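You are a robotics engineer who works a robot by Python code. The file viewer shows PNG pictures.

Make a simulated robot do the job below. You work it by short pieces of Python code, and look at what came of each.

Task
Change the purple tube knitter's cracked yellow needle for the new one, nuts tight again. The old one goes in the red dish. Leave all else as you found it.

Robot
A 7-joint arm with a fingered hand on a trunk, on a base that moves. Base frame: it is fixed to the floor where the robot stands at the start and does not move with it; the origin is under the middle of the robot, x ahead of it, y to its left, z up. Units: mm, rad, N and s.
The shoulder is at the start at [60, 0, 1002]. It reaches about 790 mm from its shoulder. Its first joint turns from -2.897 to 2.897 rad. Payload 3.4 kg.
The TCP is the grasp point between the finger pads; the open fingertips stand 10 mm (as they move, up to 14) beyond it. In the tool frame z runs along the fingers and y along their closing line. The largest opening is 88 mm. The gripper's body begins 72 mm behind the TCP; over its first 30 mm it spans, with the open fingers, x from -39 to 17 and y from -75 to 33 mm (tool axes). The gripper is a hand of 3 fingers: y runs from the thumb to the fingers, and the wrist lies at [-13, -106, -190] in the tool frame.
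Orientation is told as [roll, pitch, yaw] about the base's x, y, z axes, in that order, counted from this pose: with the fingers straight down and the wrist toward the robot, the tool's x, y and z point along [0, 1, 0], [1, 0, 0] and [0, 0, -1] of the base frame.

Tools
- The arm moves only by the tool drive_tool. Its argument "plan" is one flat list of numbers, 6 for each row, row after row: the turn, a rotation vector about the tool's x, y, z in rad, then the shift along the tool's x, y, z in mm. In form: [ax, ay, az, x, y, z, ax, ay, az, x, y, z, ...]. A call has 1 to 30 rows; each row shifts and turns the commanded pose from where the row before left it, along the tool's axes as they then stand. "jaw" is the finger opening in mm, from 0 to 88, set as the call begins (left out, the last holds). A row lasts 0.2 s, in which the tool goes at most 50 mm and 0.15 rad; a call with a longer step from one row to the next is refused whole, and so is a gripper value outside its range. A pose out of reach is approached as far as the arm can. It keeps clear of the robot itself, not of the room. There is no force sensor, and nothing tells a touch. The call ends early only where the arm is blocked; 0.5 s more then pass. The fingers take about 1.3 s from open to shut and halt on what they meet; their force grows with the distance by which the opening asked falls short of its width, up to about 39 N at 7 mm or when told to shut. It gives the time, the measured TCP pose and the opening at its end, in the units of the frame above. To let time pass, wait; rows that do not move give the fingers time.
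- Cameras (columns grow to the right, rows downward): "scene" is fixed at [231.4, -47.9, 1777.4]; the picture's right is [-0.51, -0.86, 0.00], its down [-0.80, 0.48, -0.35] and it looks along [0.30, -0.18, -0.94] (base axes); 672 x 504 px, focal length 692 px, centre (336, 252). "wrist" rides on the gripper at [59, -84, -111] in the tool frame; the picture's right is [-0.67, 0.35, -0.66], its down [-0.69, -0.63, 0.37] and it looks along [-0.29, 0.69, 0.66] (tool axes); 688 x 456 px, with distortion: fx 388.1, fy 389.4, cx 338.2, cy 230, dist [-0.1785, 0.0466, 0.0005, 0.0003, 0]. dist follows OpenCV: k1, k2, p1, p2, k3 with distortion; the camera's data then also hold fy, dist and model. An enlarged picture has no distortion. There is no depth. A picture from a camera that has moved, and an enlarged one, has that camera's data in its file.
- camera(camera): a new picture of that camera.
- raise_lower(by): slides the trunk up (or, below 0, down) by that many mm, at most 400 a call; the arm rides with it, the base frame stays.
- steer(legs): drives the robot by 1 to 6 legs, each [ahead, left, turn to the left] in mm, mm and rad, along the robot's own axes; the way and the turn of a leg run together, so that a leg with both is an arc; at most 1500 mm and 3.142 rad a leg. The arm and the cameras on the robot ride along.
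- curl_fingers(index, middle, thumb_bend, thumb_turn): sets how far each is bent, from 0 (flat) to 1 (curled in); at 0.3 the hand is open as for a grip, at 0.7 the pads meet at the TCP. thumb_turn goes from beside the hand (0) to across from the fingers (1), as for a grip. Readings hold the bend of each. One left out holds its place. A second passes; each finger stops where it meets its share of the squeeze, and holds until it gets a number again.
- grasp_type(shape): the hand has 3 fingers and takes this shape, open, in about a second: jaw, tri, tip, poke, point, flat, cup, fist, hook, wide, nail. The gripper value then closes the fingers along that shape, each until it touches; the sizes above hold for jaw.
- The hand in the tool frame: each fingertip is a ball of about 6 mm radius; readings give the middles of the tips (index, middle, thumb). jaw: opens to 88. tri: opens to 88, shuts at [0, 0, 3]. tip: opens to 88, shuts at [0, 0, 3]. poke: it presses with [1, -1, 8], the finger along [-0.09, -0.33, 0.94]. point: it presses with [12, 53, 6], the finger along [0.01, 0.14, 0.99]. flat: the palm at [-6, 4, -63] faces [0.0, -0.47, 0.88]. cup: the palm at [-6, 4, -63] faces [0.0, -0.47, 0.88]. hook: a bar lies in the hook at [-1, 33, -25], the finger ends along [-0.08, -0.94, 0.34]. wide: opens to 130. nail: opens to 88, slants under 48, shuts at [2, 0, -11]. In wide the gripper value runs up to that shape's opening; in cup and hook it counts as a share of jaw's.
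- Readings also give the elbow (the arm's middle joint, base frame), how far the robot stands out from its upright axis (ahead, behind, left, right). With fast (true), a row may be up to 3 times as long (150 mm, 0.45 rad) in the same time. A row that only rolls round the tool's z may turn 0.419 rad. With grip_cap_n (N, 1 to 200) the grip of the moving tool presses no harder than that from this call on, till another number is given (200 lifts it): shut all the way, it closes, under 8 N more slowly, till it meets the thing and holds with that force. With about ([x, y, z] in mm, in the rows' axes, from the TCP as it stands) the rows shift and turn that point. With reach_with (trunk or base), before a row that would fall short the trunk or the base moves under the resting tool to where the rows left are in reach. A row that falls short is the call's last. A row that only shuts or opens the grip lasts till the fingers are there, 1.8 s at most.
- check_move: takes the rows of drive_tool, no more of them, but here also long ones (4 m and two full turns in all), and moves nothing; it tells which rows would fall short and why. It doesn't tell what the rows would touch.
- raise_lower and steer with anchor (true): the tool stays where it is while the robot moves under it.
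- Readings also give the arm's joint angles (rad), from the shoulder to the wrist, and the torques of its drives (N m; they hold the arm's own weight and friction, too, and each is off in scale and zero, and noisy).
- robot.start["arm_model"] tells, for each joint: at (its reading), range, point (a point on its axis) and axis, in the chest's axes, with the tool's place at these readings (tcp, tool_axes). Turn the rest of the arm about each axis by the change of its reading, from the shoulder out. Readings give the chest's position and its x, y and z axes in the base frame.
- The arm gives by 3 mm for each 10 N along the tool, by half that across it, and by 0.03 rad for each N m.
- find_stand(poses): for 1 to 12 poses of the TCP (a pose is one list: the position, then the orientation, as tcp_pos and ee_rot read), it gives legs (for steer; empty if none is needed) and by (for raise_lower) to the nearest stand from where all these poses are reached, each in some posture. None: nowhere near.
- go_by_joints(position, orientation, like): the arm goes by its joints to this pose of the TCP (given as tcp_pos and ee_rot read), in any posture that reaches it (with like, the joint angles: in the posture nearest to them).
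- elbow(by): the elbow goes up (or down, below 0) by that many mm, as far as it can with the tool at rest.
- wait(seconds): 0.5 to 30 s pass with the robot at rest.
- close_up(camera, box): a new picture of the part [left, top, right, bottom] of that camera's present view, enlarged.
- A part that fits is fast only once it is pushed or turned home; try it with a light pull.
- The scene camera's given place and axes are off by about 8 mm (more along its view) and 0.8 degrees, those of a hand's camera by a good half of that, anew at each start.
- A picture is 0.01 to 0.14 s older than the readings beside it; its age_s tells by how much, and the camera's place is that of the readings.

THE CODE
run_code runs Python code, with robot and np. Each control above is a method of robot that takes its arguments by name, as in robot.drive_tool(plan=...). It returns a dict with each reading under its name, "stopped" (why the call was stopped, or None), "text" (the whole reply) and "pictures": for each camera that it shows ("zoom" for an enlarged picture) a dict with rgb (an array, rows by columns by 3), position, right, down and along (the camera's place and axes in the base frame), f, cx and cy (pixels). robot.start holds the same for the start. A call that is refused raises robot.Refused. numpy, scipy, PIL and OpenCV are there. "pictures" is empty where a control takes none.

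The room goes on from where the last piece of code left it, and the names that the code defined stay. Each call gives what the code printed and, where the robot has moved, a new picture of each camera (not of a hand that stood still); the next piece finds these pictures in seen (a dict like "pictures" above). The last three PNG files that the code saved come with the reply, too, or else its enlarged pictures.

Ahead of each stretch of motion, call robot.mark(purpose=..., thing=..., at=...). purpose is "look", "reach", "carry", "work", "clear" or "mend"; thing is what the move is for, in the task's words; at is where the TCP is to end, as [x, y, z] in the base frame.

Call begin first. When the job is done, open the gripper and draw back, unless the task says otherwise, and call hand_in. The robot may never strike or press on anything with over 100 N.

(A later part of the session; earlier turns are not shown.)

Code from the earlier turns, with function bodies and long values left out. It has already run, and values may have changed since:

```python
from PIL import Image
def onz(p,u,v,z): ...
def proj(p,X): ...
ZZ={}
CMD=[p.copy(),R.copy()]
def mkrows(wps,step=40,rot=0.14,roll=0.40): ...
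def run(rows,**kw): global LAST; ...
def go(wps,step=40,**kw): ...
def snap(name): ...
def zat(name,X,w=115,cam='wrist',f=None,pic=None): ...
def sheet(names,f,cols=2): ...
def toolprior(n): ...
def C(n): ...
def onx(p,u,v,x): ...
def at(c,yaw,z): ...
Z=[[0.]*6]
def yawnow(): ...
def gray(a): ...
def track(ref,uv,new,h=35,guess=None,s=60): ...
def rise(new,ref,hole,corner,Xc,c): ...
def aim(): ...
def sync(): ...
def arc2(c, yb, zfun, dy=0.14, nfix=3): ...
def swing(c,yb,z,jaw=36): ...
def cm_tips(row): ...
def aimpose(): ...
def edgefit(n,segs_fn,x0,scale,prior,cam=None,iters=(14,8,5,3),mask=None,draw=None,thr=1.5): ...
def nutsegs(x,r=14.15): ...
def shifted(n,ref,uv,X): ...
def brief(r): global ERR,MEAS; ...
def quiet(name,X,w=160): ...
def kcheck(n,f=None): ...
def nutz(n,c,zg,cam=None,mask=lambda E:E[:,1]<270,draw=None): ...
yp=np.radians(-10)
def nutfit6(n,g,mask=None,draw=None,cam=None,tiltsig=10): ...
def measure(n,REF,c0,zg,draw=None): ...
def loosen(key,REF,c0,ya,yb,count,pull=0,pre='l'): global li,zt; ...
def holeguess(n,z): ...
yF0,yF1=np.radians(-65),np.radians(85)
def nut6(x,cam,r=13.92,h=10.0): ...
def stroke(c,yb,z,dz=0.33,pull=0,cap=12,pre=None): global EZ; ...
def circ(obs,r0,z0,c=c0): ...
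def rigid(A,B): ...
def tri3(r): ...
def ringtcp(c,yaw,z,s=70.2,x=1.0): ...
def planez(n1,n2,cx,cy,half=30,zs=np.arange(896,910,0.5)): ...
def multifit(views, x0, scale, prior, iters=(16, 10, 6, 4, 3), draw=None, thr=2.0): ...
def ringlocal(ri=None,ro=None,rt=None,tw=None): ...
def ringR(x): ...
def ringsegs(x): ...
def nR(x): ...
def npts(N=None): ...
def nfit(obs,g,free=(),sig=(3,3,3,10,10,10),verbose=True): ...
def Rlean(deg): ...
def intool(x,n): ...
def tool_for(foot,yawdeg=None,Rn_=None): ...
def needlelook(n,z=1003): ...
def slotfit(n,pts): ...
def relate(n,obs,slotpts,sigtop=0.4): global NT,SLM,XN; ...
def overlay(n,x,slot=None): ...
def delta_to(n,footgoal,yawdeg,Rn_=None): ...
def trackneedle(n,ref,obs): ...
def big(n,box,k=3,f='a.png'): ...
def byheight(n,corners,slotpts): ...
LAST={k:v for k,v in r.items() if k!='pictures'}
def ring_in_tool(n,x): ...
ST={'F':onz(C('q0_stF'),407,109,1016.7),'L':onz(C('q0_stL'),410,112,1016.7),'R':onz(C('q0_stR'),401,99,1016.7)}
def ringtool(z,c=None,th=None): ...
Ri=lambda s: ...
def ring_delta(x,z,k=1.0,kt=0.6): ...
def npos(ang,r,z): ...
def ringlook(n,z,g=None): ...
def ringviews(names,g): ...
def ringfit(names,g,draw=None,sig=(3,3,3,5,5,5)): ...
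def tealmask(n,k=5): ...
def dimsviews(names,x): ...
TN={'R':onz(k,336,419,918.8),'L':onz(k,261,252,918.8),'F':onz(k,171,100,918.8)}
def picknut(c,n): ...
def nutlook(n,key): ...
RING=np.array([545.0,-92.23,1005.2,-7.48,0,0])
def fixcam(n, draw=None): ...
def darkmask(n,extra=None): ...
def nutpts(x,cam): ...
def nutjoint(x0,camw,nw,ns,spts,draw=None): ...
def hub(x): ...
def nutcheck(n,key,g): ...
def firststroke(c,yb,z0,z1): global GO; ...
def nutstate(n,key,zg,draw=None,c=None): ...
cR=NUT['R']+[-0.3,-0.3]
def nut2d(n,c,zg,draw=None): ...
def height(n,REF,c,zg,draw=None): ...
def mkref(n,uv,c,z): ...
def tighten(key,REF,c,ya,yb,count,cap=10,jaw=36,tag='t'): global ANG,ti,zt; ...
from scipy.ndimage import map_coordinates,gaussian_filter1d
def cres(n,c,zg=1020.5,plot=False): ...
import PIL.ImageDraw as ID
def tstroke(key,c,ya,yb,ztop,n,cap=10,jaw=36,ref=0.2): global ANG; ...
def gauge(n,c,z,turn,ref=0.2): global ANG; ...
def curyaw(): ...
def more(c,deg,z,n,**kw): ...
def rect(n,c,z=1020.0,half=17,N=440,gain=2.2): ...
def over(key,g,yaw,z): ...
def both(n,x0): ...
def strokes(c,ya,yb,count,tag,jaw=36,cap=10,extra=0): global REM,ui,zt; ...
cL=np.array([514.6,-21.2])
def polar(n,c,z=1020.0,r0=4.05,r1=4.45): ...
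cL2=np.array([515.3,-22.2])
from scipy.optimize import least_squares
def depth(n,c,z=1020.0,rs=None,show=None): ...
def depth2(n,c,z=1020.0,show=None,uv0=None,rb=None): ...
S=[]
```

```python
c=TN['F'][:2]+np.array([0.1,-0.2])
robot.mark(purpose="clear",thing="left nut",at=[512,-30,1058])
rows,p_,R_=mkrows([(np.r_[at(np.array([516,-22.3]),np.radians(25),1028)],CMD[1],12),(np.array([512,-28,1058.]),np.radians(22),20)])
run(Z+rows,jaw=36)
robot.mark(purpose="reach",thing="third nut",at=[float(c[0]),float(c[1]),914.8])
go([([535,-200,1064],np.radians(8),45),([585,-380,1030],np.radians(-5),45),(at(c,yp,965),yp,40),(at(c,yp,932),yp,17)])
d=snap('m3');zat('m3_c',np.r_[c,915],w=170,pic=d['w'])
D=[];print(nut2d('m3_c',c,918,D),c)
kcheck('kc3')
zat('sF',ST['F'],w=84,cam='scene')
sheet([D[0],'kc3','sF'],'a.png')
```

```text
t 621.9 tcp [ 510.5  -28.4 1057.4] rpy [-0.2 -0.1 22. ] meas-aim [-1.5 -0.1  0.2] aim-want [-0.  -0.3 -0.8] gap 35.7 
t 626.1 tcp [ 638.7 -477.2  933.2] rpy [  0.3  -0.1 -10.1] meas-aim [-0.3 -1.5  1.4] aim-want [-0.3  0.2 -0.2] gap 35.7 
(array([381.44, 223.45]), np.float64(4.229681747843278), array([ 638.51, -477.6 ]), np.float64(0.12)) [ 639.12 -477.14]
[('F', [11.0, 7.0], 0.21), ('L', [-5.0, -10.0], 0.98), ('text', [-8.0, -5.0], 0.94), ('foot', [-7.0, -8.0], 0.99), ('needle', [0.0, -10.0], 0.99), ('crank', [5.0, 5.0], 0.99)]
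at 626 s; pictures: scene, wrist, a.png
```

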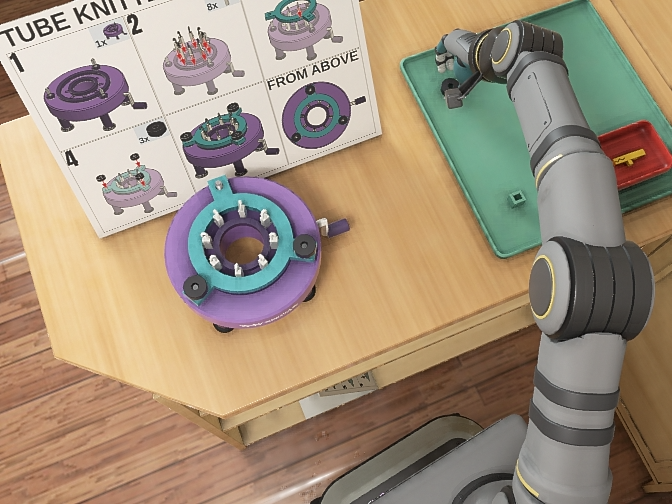

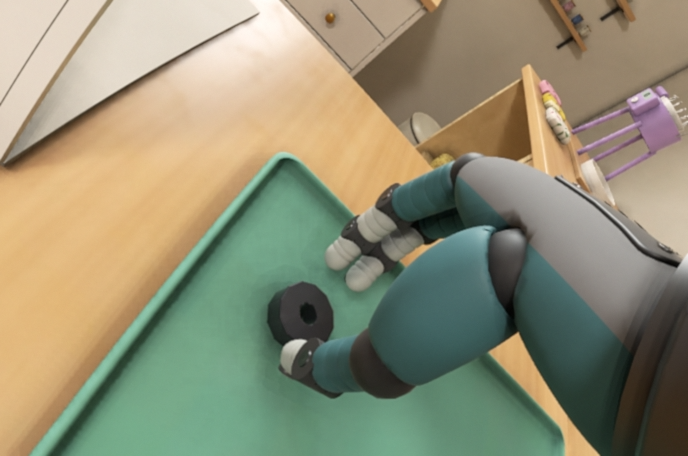

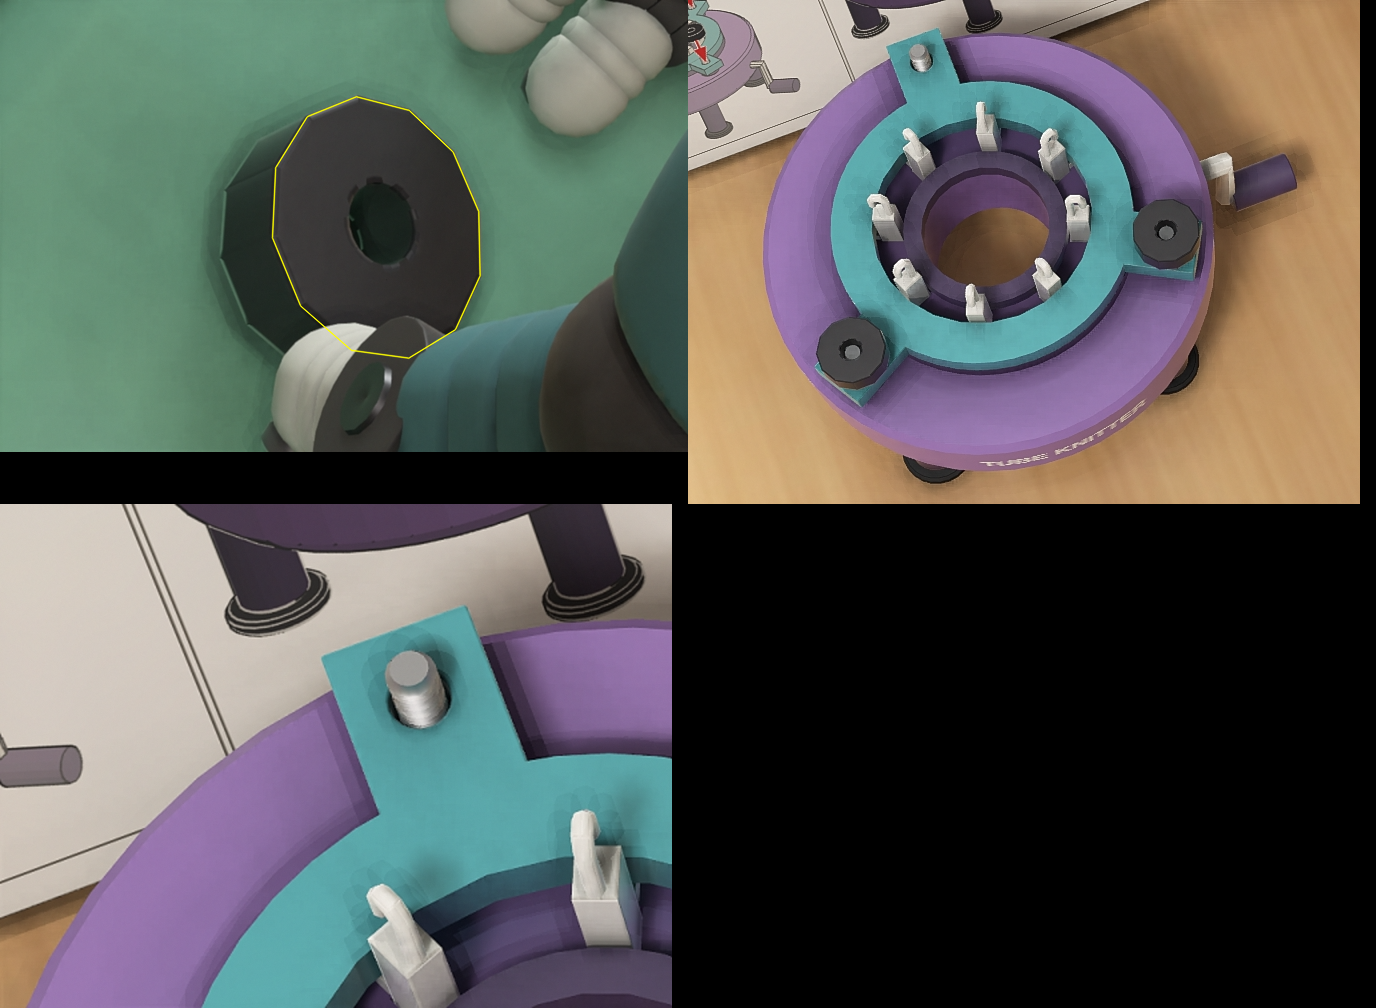

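```python
print('stud F',onz(C('sF'),409,164.5,1016.7),ST['F'],RING)
c=np.array([638.6,-477.5])
picknut(c,'m')
d=snap('m3g');zat('m3g_c',np.r_[c,913],w=170,pic=d['w'])
D=[];p,R=toolprior('m3g');x,e=nutfit6('m3g_c',np.r_[c,918],mask=lambda E:E[:,1]<250,draw=D);print('nut',x,e,'in tool',R.T@(x[:3]-p))
u=nut2d('m3g_c',c,918);print(u, 'in tool at z918',R.T@(np.r_[u[2],918]-p),LAST['finger_gap'])
sheet([D[0]],'a.png',cols=1)
```

```text
stud F [ 622.62 -105.66 1016.7 ] [ 622.17 -102.4  1016.7 ] [ 545.    -92.23 1005.2    -7.48    0.      0.  ]
t 627.3 tcp [ 640.1 -476.8  915.8] rpy [  0.3  -0.1 -10. ] meas-aim [ 1.2 -0.5  1. ] aim-want [ 0.1 -0.   0. ] gap 35.7 
t 628.7 tcp [ 640.1 -476.9  915.6] rpy [  0.3  -0.1 -10. ] meas-aim [ 0.9 -1.   0.6] aim-want [0.3 0.5 0.2] gap 19.2 
[[5.3, 15.9, 3.1], [-10.2, 13.8, 2.8], [-0.3, -17.9, 2.6]]
nut [ 641.63 -478.4   917.69   35.06   -1.92   -0.47] 0.11 in tool [-1.19  1.82 -2.08]
(array([406.07, 186.99]), np.float64(4.566006682605436), array([ 641.22, -478.25]), np.float64(0.17)) in tool at z918 [-1.11  1.38 -2.39] 19.2
at 629 s; pictures: scene, wrist, a.png
```

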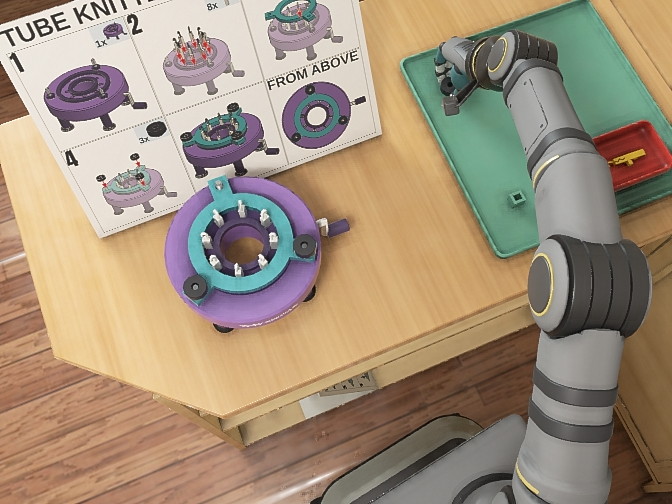

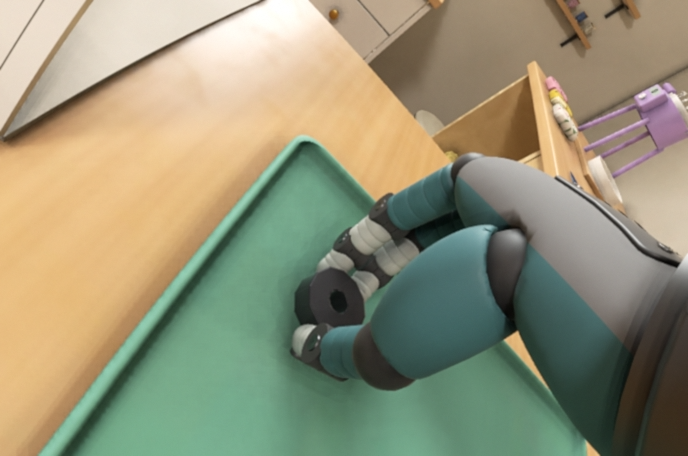

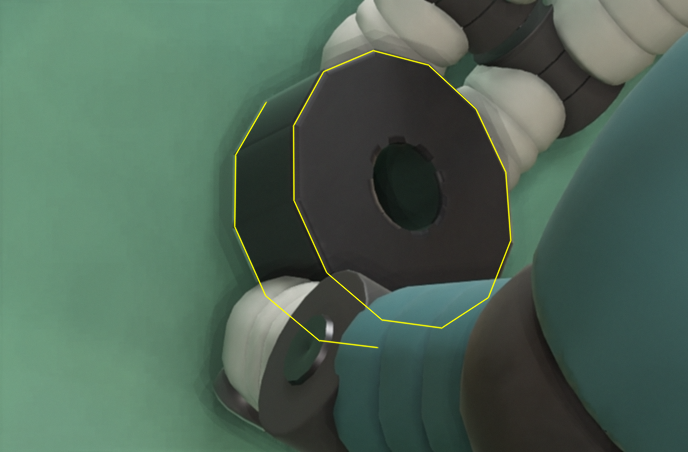

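```python
g0=RING.copy();g0[:2]+=[1.2,-2];g0[3]-=1
dd=[];xr,e=ringfit(['kc3'],g0,dd,sig=(3,3,0.05,5,0.02,0.02));print(xr,e)
RING0=RING.copy();RING=xr.copy();RING[2]=1005.2;RING[4:]=0
ST['F']=np.array([622.62,-105.66,1016.7])
gF=np.array([-1.2,1.2,-2.6])
pF=over('F',gF,yF1,1035)
robot.mark(purpose="carry",thing="third nut",at=[float(pF[0]),float(pF[1]),1021.8])
go([(CMD[0]+[0,0,16],yp,8),([612,-450,985],np.radians(0),35),([580,-350,1055],np.radians(25),45),([585,-180,1062],np.radians(70),45),(pF+[-6,-8,21],yF1,28),(pF,yF1,11)])
x=nutcheck('m3h','F',gF)
```

```text
[ 546.11  -94.01 1005.2    -8.58   -0.     -0.  ] 0.01
t 633.2 tcp [ 620.5 -106.9 1035.2] rpy [ 0.1  0.1 84.9] meas-aim [-0.9  0.   0. ] aim-want [ 0.1 -0.2  0.2] gap 18.8 
  cam shift [ 1.3   0.27 -0.07] 0.05
nut [ 621.68 -105.63 1038.63    8.11   -1.89   -2.57] 0.13 in tool [ 0.19  1.02 -3.5 ] | hub-stud [-0.29 -0.44  7.45] at grip height [0.27 0.23 6.55]
at 633 s; pictures: scene, wrist, a.png
```

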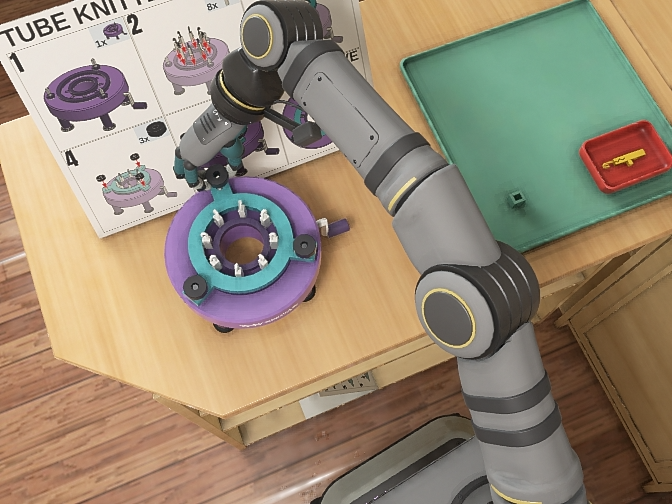

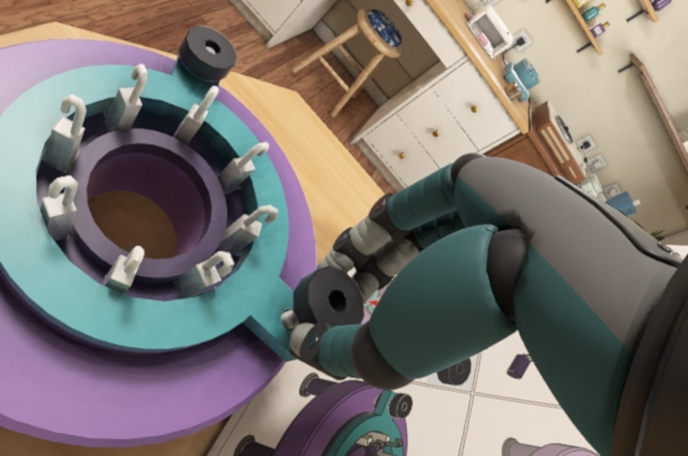

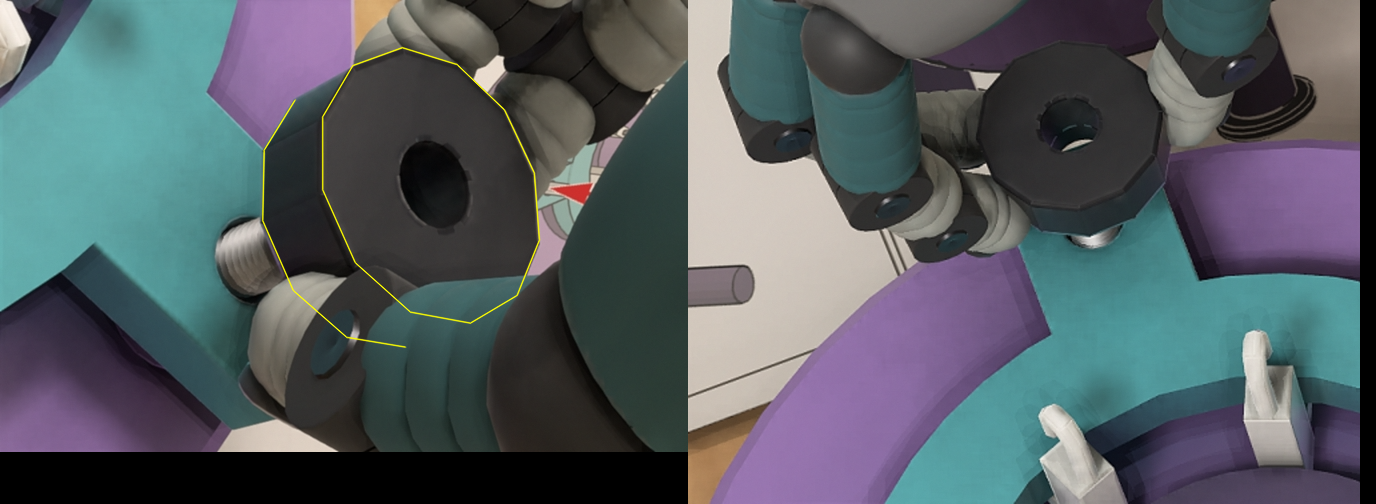

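```python
o=onz(C('m3h_s'),1069-688,122,1038.2)-ST['F'];print(o)
if np.linalg.norm(o[:2])<1.3:
    p0=CMD[0].copy();cor=-0.5*(o[:2]+[0.0,0.0])*0.7
    go([(np.r_[p0[:2]+cor,1030],CMD[1],3),(np.r_[p0[:2]+cor,1022.0],CMD[1],2.8)])
    x=nutcheck('m3i','F',gF);print(LAST['fingertips'],LAST['joint torques'])
```

```text
[-0.41 -1.66 21.5 ]
at 633 s; pictures: none, as the robot has not moved
```

```python
cs=C('m3h_s');cw=fixcam('m3h_c');dd=[]
xs,e=multifit([('m3h_s',cs,lambda y:nutsegs([y[0],y[1],1038.2,y[2]],r=14.05),lambda E:E[:,1]<1000)],[622.2,-107,8],[1,1,5],lambda y:(y[:2]-[622.2,-107])/5,iters=(14,8,5,3),draw=dd,thr=1.5);print(xs,e)
x0=np.array([622,-106.5,1038.5,8])
xb,e=multifit([('m3h_s',cs,lambda y:nutsegs(y,r=14.05),lambda E:E[:,1]<1000),('m3h_c',cw,lambda y:nutsegs(y,r=14.05),lambda E:E[:,1]<250)],list(x0),[1,1,1,5],lambda y:(y[:3]-x0[:3])/5,iters=(14,8,5,3),draw=dd,thr=1.5);print(xb,e)
I=Image.fromarray(ZZ['m3h_c'][0]['rgb']);d_=ID.Draw(I)
for cam_,col in((cw,(255,0,0)),):
    for z_ in (1005.2,1009,1012):
        th=np.linspace(0,2*np.pi,60);U=proj(cam_,np.c_[ST['F'][0]+4*np.cos(th),ST['F'][1]+4*np.sin(th),np.full(60,z_)]);d_.line([tuple(u) for u in U],fill=col)
I2=Image.fromarray(ZZ['m3h_s'][0]['rgb']);d_=ID.Draw(I2)
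for z_ in (1005.2,):
    U=proj(cs,np.c_[ST['F'][0]+4*np.cos(th),ST['F'][1]+4*np.sin(th),np.full(60,z_)]);d_.line([tuple(u) for u in U],fill=col)
sheet([dd[1],dd[2],np.array(I2),np.array(I)],'a.png')
```

```text
cam shift [ 1.3   0.27 -0.07] 0.05
[ 621.98 -107.16    9.67] 0.16
[ 621.19 -106.98 1039.69    9.6 ] 0.12
at 633 s; pictures: a.png
```

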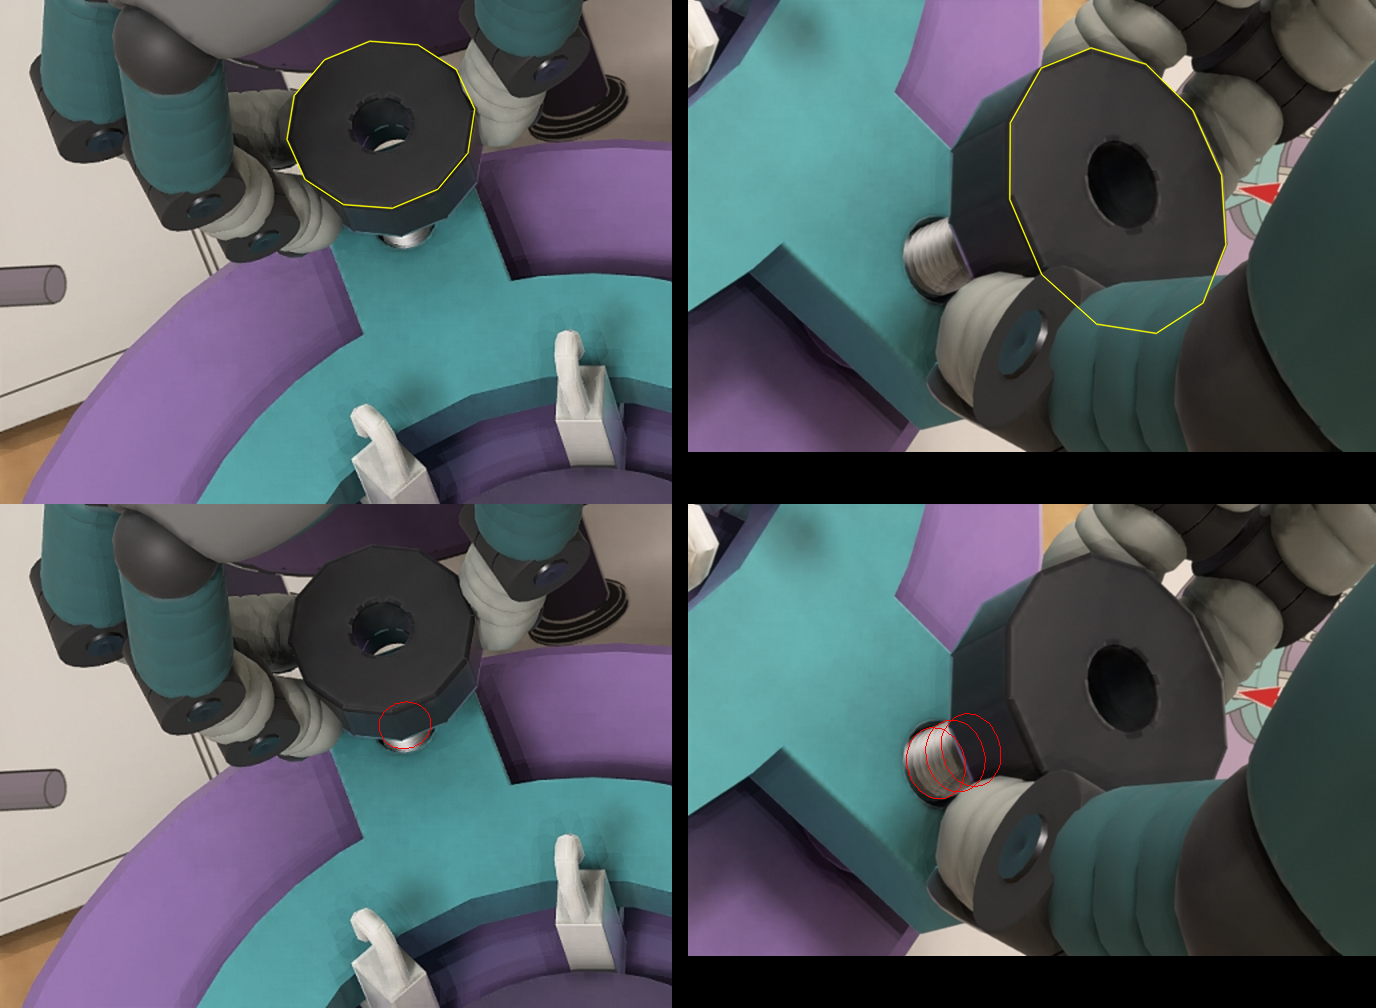

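```python
def both2(n,x0):
    cs=C(n+'_s');cw=fixcam(n+'_c');dd=[];x0=np.array(x0,float)
    xb,e=multifit([(n+'_s',cs,lambda y:nutsegs(y,r=14.05),lambda E:E[:,1]<1000),(n+'_c',cw,lambda y:nutsegs(y,r=14.05),lambda E:E[:,1]<250)],list(x0),[1,1,1,5],lambda y:(y[:3]-x0[:3])/5,iters=(14,8,5,3),draw=dd,thr=1.5)
    sheet(dd,'a.png');print(xb,e,'top - stud',xb[:2]-ST['F'][:2]);return xb
p0=CMD[0].copy()
go([(np.r_[p0[:2]+[0.6,0.9],1029.6],CMD[1],2.8)])
x=nutcheck('m3j','F',gF)
xb=both2('m3j',[622.2,-105.8,1034,9.6])
```

```text
t 634.2 tcp [ 623.2 -107.  1028.9] rpy [ 0.1  0.  84.9] meas-aim [ 1.1 -1.  -1. ] aim-want [0.1 0.  0.3] gap 19.1 
  cam shift [-0.29 -0.13 -0.18] 0.06
nut [ 623.18 -105.39 1031.4     7.29   -2.23   -3.22] 0.11 in tool [-0.11  1.74 -2.68] | hub-stud [ 1.38 -0.3   0.23] at grip height [ 1.43 -0.24  0.15]
  cam shift [-0.29 -0.13 -0.18] 0.06
[ 621.66 -107.25 1034.12    8.63] 0.13 top - stud [-0.96 -1.59]
at 634 s; pictures: scene, wrist, a.png
```

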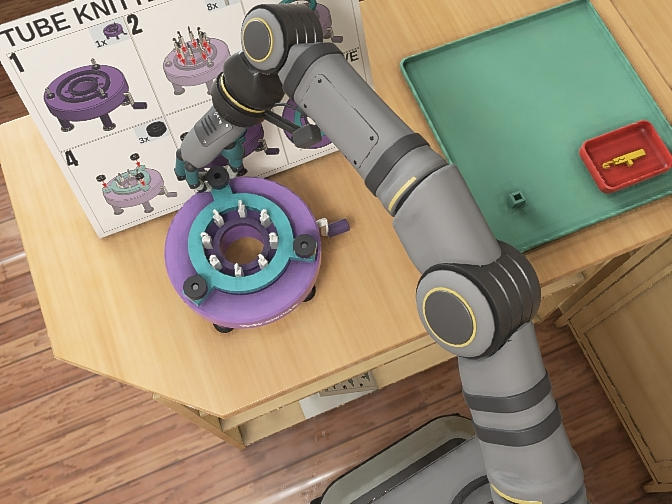

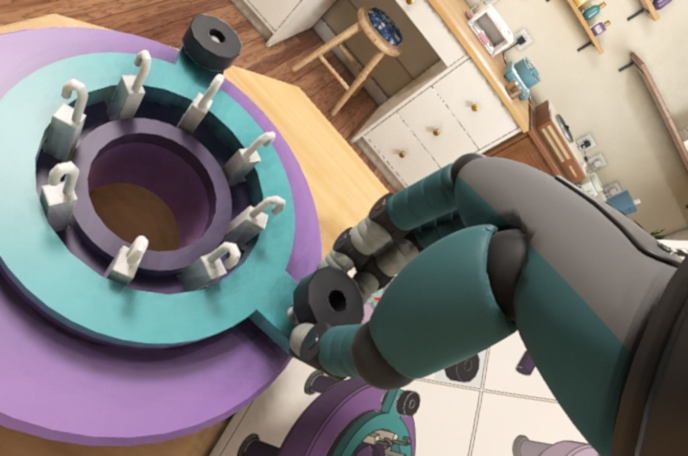

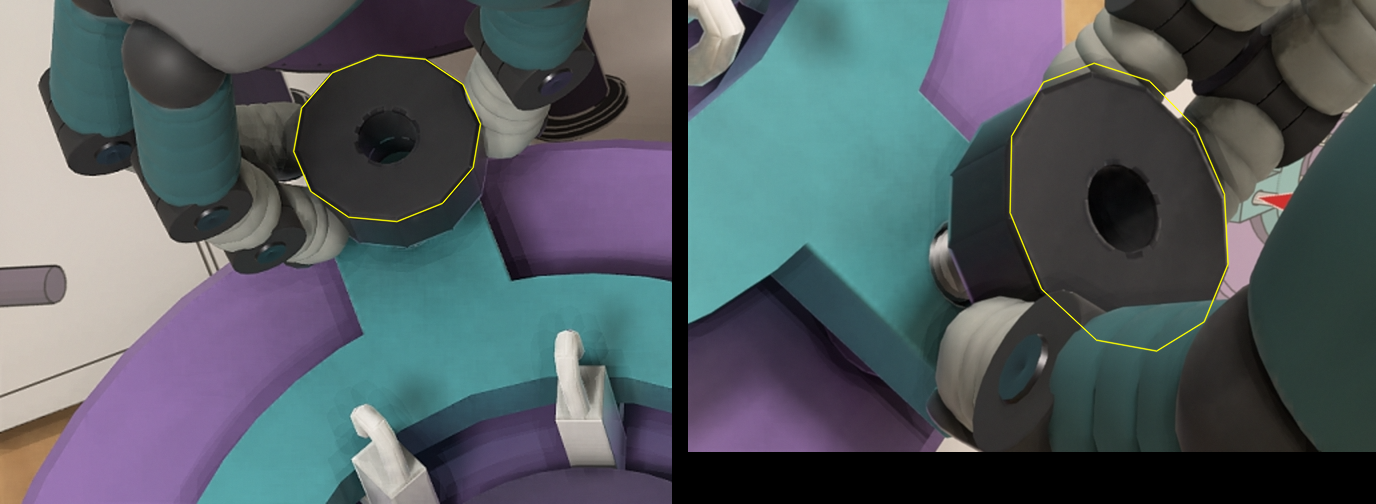

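```python
def both6(n,x0,key='F'):
    cs=C(n+'_s');cw=fixcam(n+'_c');x0=np.array(x0,float);dd=[]
    def mk(cam):
        T,B=nut6(x0,cam);mid=(B[:-1]+B[1:])/2;nr=mid-B[:-1].mean(0);nr/=np.linalg.norm(nr,axis=1)[:,None]
        vd=cam['position']-mid;vd/=np.linalg.norm(vd,axis=1)[:,None];vis=(nr*vd).sum(1)>0.12
        def segs(x):
            T,B=nut6(x,cam);return np.r_[np.stack([T[:-1],T[1:]],1),np.stack([B[:-1],B[1:]],1)[vis]]
        return segs
    xb,e=multifit([(n+'_s',cs,mk(cs),None),(n+'_c',cw,mk(cw),lambda E:E[:,1]<265)],list(x0),[1,1,1,5,5,5],lambda y:np.r_[(y[:3]-x0[:3])/5,y[4:]/10],iters=(12,8,5,3),draw=dd,thr=1.5)
    print(xb,e,'hub - stud',hub(xb)-ST[key]);return xb,dd
xa,d1=both6('m3h',[621.5,-106.5,1039,8.5,-1,-1]);xb,d2=both6('m3j',[622.2,-106.8,1033,8,-1,-1])
print(both6('m2h',[515.8,-21,1038,20,0,0],'L')[0])
sheet(d1+d2,'a.png')
```

```text
cam shift [ 1.3   0.27 -0.07] 0.05
[ 621.12 -106.82 1039.95    8.06   -1.88   -0.6 ] 0.09 hub - stud [-1.35 -1.63  8.76]
  cam shift [-0.29 -0.13 -0.18] 0.06
[ 622.1  -107.37 1033.71    7.26   -2.37   -1.53] 0.11 hub - stud [-0.13 -2.31  2.52]
  cam shift [ 1.05 -0.71 -0.06] 0.04
[ 515.95  -21.27 1038.55   22.68   -2.06    1.17] 0.23 hub - stud [ 0.93 -1.61  7.36]
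[ 515.95  -21.27 1038.55   22.68   -2.06    1.17]
at 634 s; pictures: a.png
```

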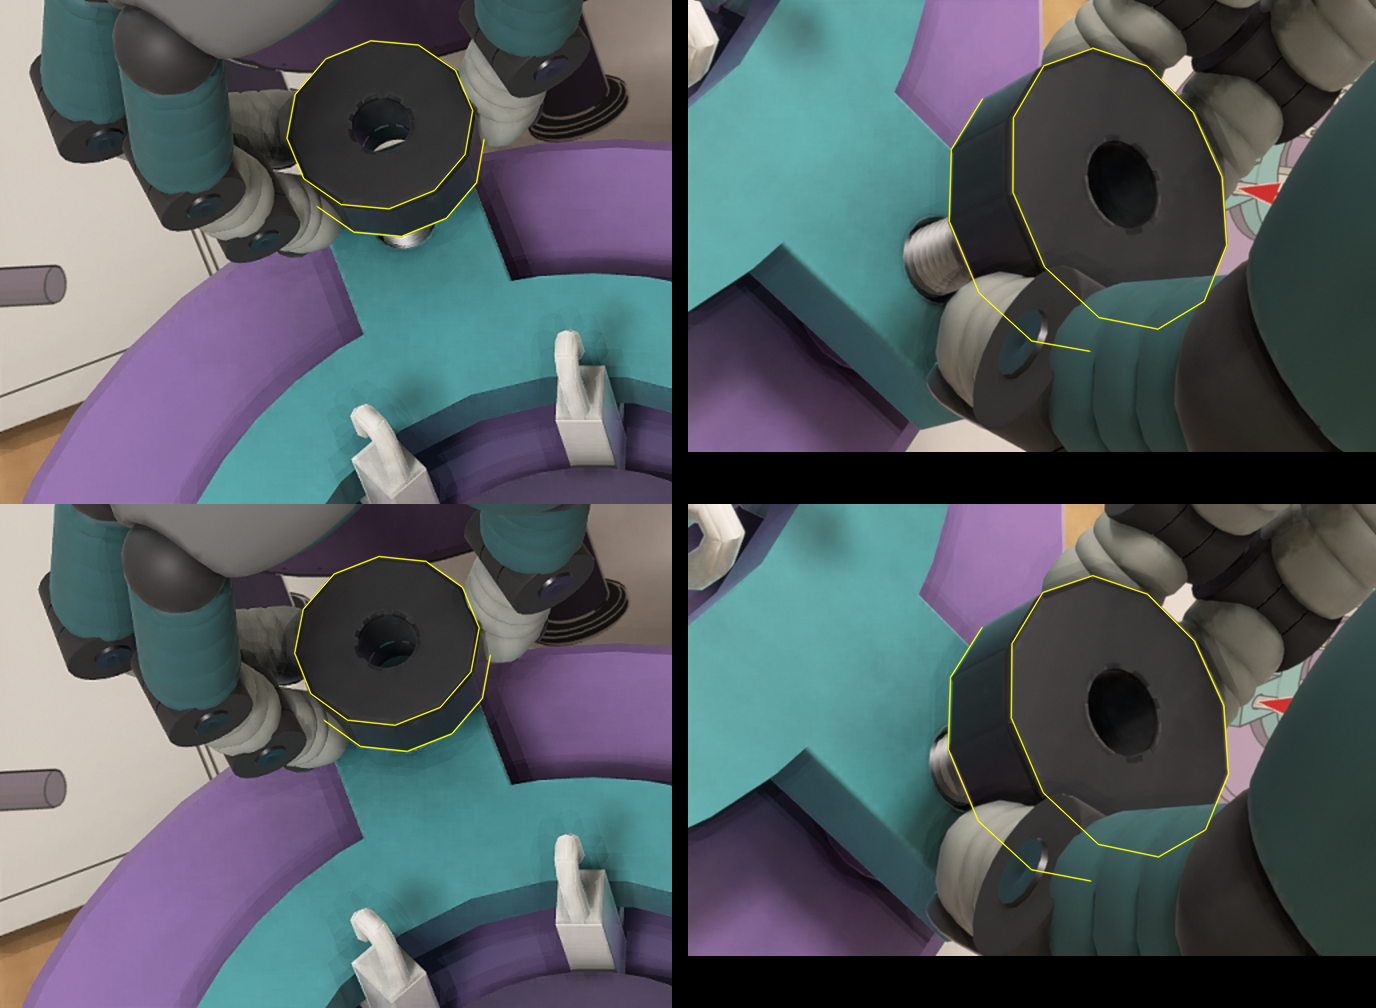

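```python
p0=CMD[0].copy()
go([(p0+[0.1,1.4,-0.8],CMD[1],2.8)])
x=nutcheck('m3k','F',gF)
xb,d2=both6('m3k',[622.2,-105.8,1033,8,-2,-1]);sheet(d2,'a.png')
```

```text
t 635.0 tcp [ 622.8 -104.2 1028.3] rpy [ 0.   0.1 84.8] meas-aim [ 0.6  0.5 -0.7] aim-want [-0.  -0.1  0. ] gap 18.8 
  cam shift [ 0.32 -0.16 -0.29] 0.07
nut [ 623.79 -102.64 1030.63    8.31   -2.83   -2.13] 0.09 in tool [-0.46  1.74 -2.58] | hub-stud [ 1.71  2.3  -0.54] at grip height [ 1.69  2.29 -0.52]
  cam shift [ 0.32 -0.16 -0.29] 0.07
[ 622.83 -104.49 1032.81    8.36   -2.66   -0.05] 0.12 hub - stud [0.22 0.5  1.63]
at 635 s; pictures: scene, wrist, a.png
```

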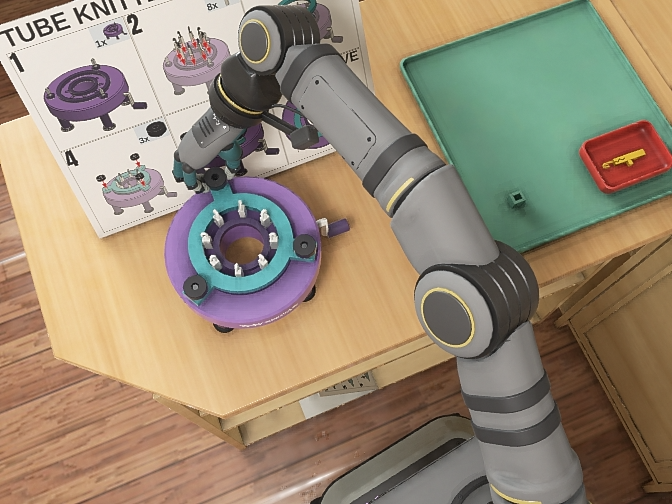

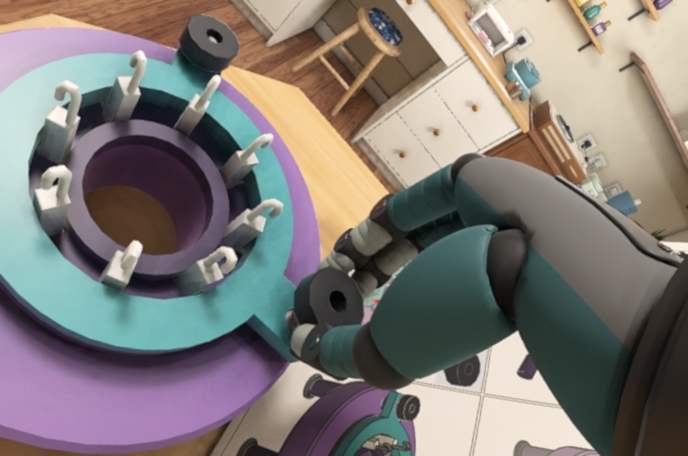

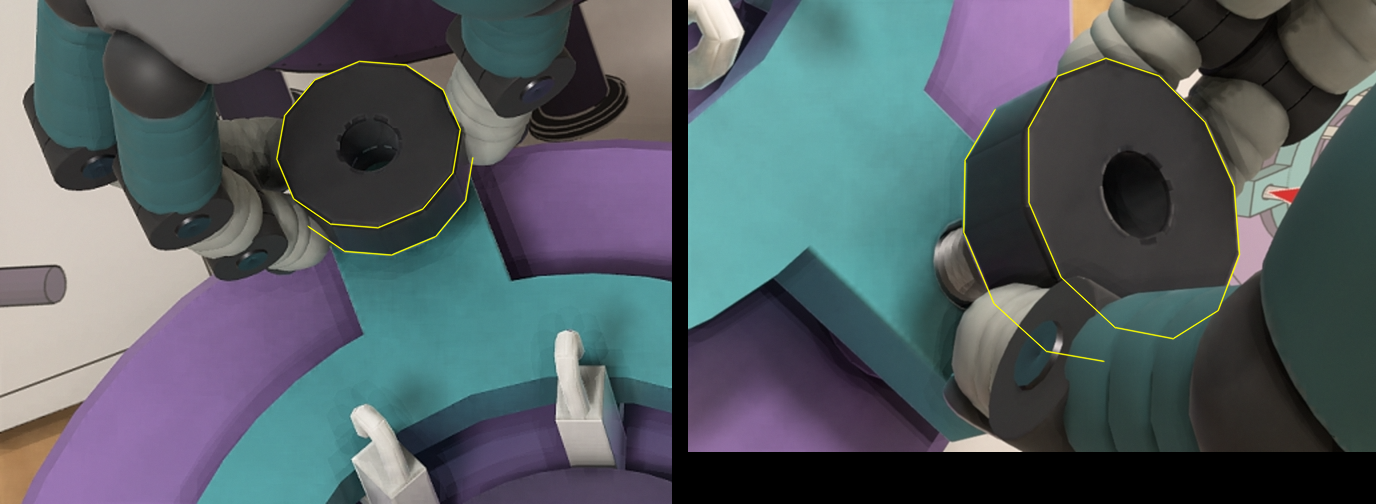

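```python
p0=CMD[0].copy()
go([(np.r_[p0[:2]+[0,-0.25],1021.6],CMD[1],2.5)])
x=nutcheck('m3l','F',gF)
xb,d2=both6('m3l',[622.6,-105.6,1025.5,8,-1,0]);sheet(d2,'a.png');print(LAST['fingertips'],LAST['joint torques'])
```

```text
t 636.1 tcp [ 623.  -106.2 1021.5] rpy [-0.   0.1 84.8] meas-aim [ 0.8 -1.2  0. ] aim-want [-0.  -0.  -0.1] gap 18.7 
  cam shift [ 0.22  0.6  -0.23] 0.06
nut [ 624.15 -103.52 1023.34    8.53   -1.9    -1.51] 0.12 in tool [-0.7   2.11 -2.08] | hub-stud [ 1.91  1.66 -7.85] at grip height [ 1.59  1.27 -7.33]
  cam shift [ 0.22  0.6  -0.23] 0.06
[ 623.04 -105.6  1025.81    7.97   -2.04    0.35] 0.13 hub - stud [ 0.33 -0.46 -5.38]
[[5.3, 15.9, 3.1], [-9.2, 13.7, 3.7], [-0.3, -17.9, 2.6]] [0.07, -16.22, 1.64, -5.64, 0.22, 0.0, 0.0]
at 636 s; pictures: scene, wrist, a.png
```

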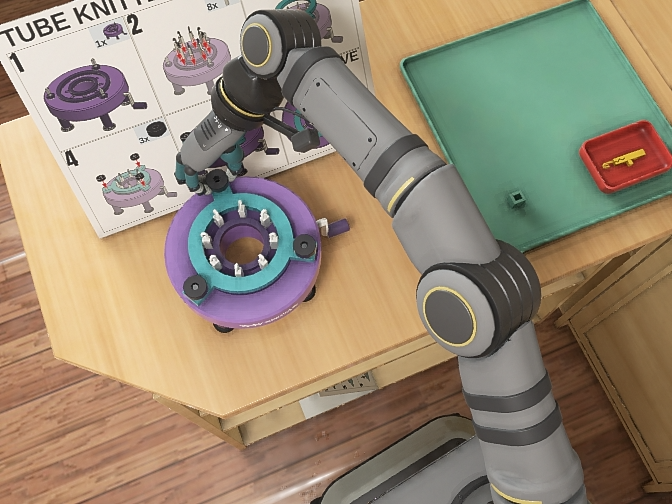

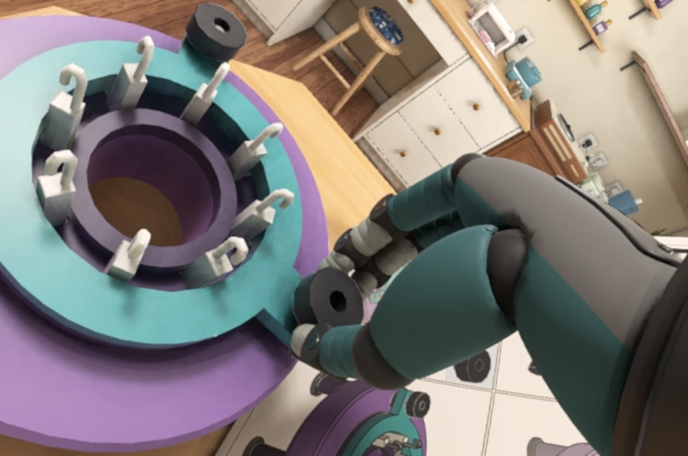

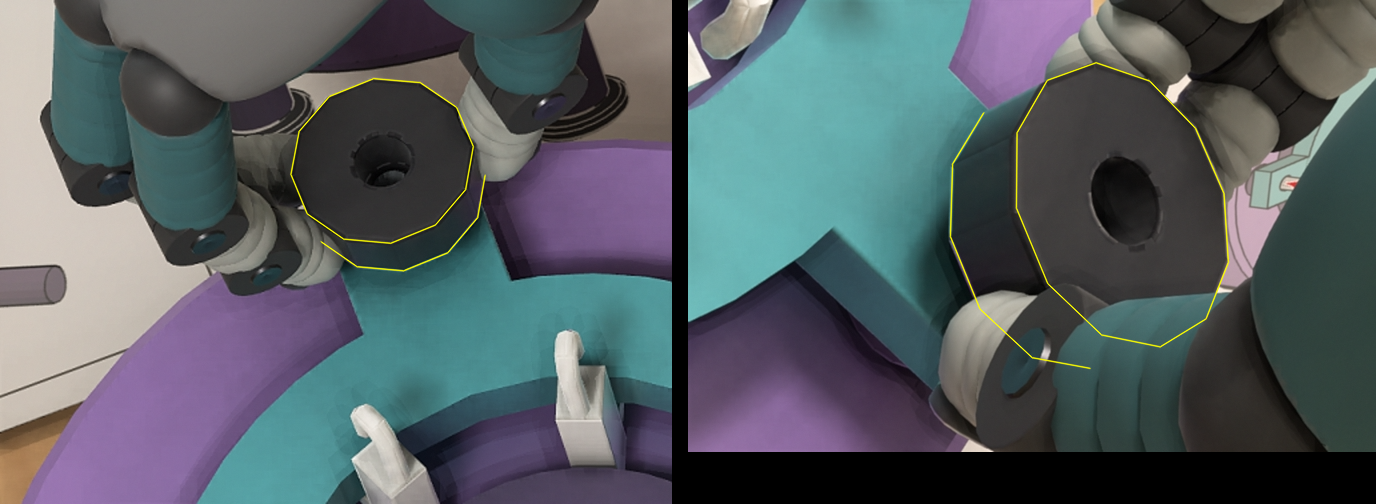

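```python
cF=np.array([622.7,-105.5])
robot.mark(purpose="work",thing="far nut",at=[623.5,-105.0,1016.6])
firststroke(cF,yF0,1018.2,1017.4)
ANG=8.2
g=gauge('v1',cF,1023.4,150)
print(LAST['fingertips']);kcheck('kc1')
sheet(['v1_c','u1_c',rect('v1_c',cF,1023.3,half=9),rect('f1_c',np.array([621.8,-103]),1020,half=9)],'a.png')
```

```text
offset in tool [-0.54 -0.49  0.  ]
t 641.0 tcp [ 622.6 -106.2 1019. ] rpy [  0.2  -0.1 -65.1] meas-aim [-1.2 -0.1  1.3] aim-want [ 0.5 -0.4  0.3] gap 18.0 
  v1 gauge 2.96 above tight; angle 11.9 lag 3.7 xy [ 622.08 -105.37] 0.03 tq [-0.33, -0.61, 0.18]
[[5.3, 15.9, 3.1], [-9.2, 13.7, 3.7], [-1.0, -18.5, 1.8]]
[('F', [6.0, -8.0], 0.29), ('L', [-18.0, 8.0], 0.02), ('text', [20.0, 1.0], 0.2), ('foot', [-9.0, -9.0], 0.26), ('needle', [-19.0, 20.0], 0.57), ('crank', [4.0, 6.0], 0.9)]
at 641 s; pictures: scene, wrist, a.png
```

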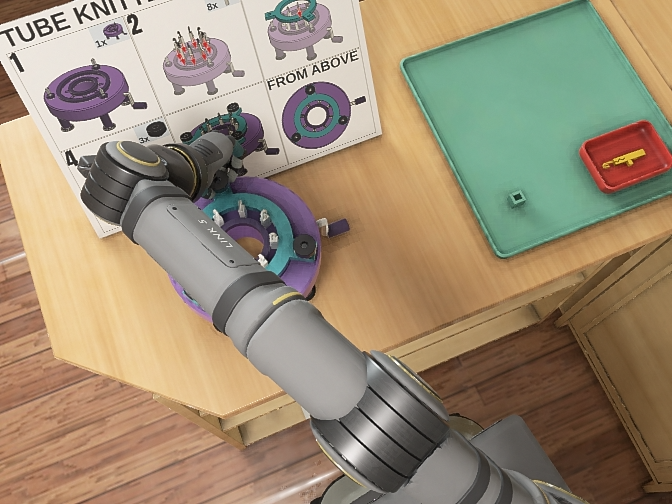

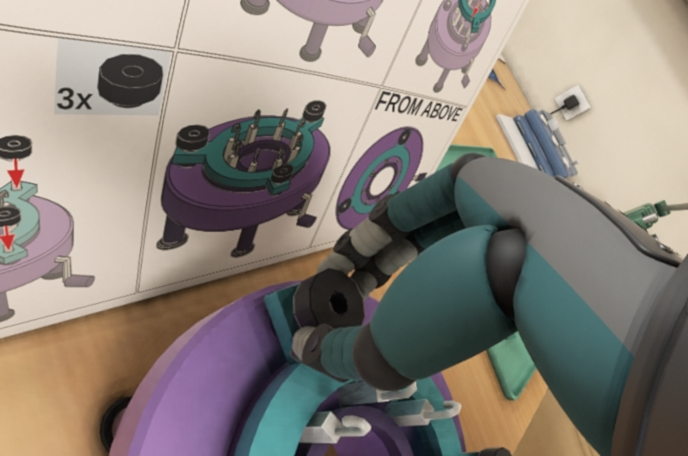

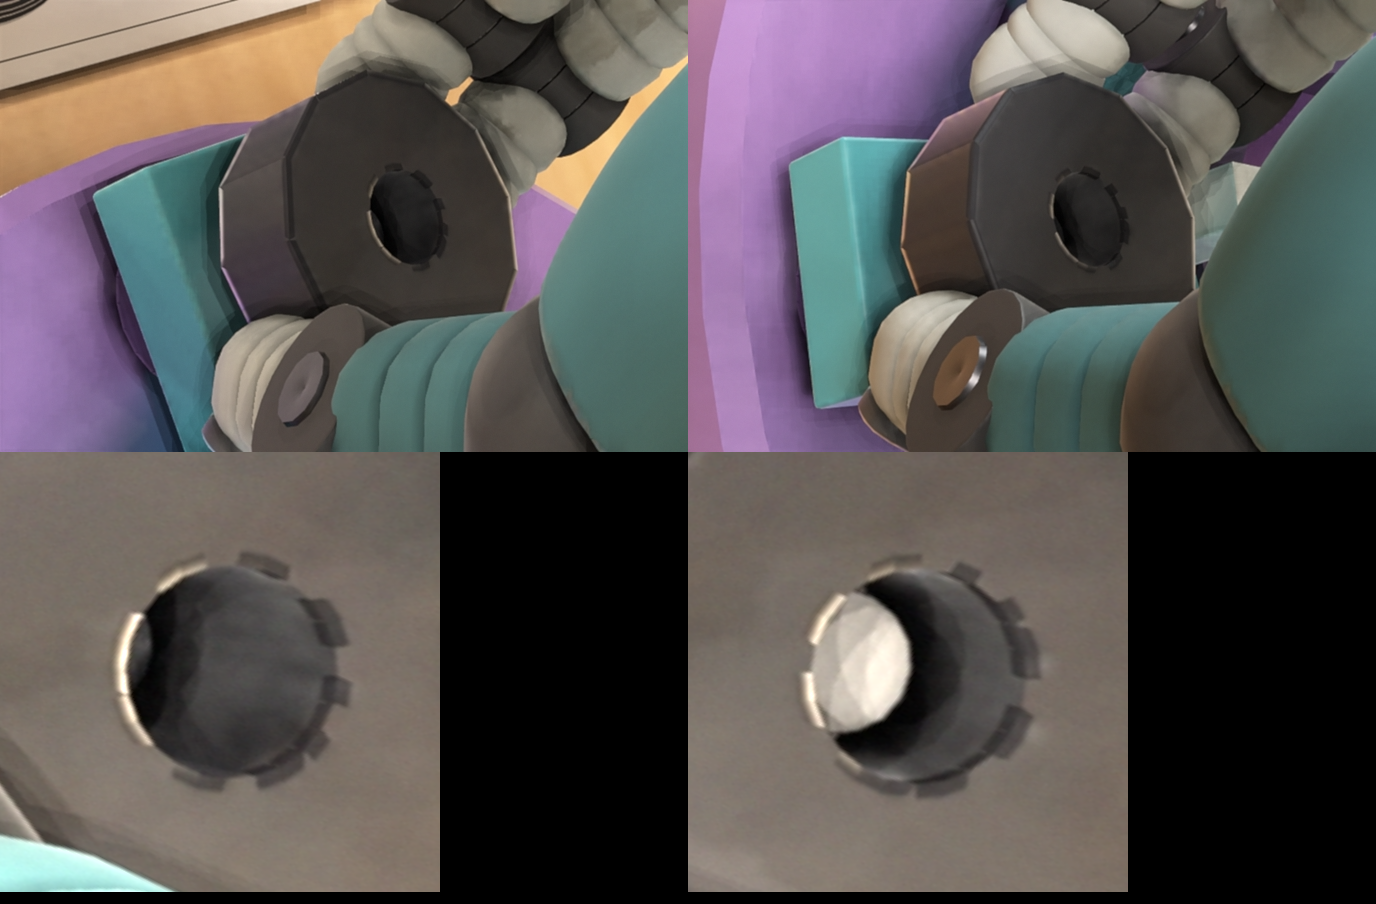

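```python
ui=1;REM=1010;zt=1023.4
strokes(cF,yF1,yF0,3,'v',jaw=34,cap=11)
kcheck('kc1')
sheet(['v%d_c'%i for i in range(1,ui+1)],'a.png')
```

```text
t 646.7 tcp [ 621.5 -103.3 1020.5] rpy [-0.2 -0.1 85.3] meas-aim [0.3 1.8 0.8] aim-want [-0.4  0.3 -0.1] gap 32.1 
t 651.7 tcp [ 625.9 -105.  1019.9] rpy [  0.2  -0.3 -65.2] meas-aim [ 1.8 -0.  -0.1] aim-want [0.4 0.  0.7] gap 17.4 
  v2 gauge 2.37 above tight; angle 13.9 lag 2.0 xy [ 622.37 -105.24] 0.01 tq [0.19, 0.42, -0.01]
  remaining 862 deg, expected gauge 2.99 [[5.2, 13.1, 4.4], [-9.5, 15.1, 3.3], [-1.2, -18.0, 2.0]]
t 657.1 tcp [ 620.4 -105.8 1019. ] rpy [-0.1  0.  84.9] meas-aim [-0.6 -0.4 -0.5] aim-want [-0.5  0.1  0.1] gap 33.6 
t 662.0 tcp [ 623.8 -104.  1019. ] rpy [  0.1   0.  -65.1] meas-aim [-0.7  0.7  0.1] aim-want [0.7 0.3 0. ] gap 20.3 
  v3 gauge 2.00 above tight; angle 19.3 lag 5.4 xy [ 622.1  -104.65] 0.1 tq [-0.6, -0.36, 0.15]
  remaining 717 deg, expected gauge 2.49 [[4.5, 15.8, 2.9], [-9.4, 16.8, 3.1], [1.0, -17.9, 1.7]]
t 667.4 tcp [ 620.5 -105.5 1019. ] rpy [-0.1 -0.  85. ] meas-aim [-0.5  0.4 -0.2] aim-want [-0.5 -0.5  0.3] gap 33.6 
t 672.4 tcp [ 624.1 -103.3 1018.9] rpy [  0.1  -0.1 -65. ] meas-aim [-0.3  1.1  0.5] aim-want [0.5 0.6 0. ] gap 19.5 
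  v4 gauge 1.51 above tight; angle 1.1 lag 11.9 xy [ 621.77 -104.88] 0.02 tq [-0.09, -0.3, 0.1]
  remaining 579 deg, expected gauge 2.01 [[4.8, 14.9, 3.0], [-9.6, 16.5, 2.8], [0.0, -15.8, 2.7]]
[('F', [8.0, -9.0], 0.5), ('L', [-5.0, -7.0], -0.0), ('text', [1.0, 14.0], 0.21), ('foot', [-7.0, 3.0], 0.19), ('needle', [20.0, -20.0], 0.55), ('crank', [4.0, 6.0], 0.9)]
at 672 s; pictures: scene, wrist, a.png
```

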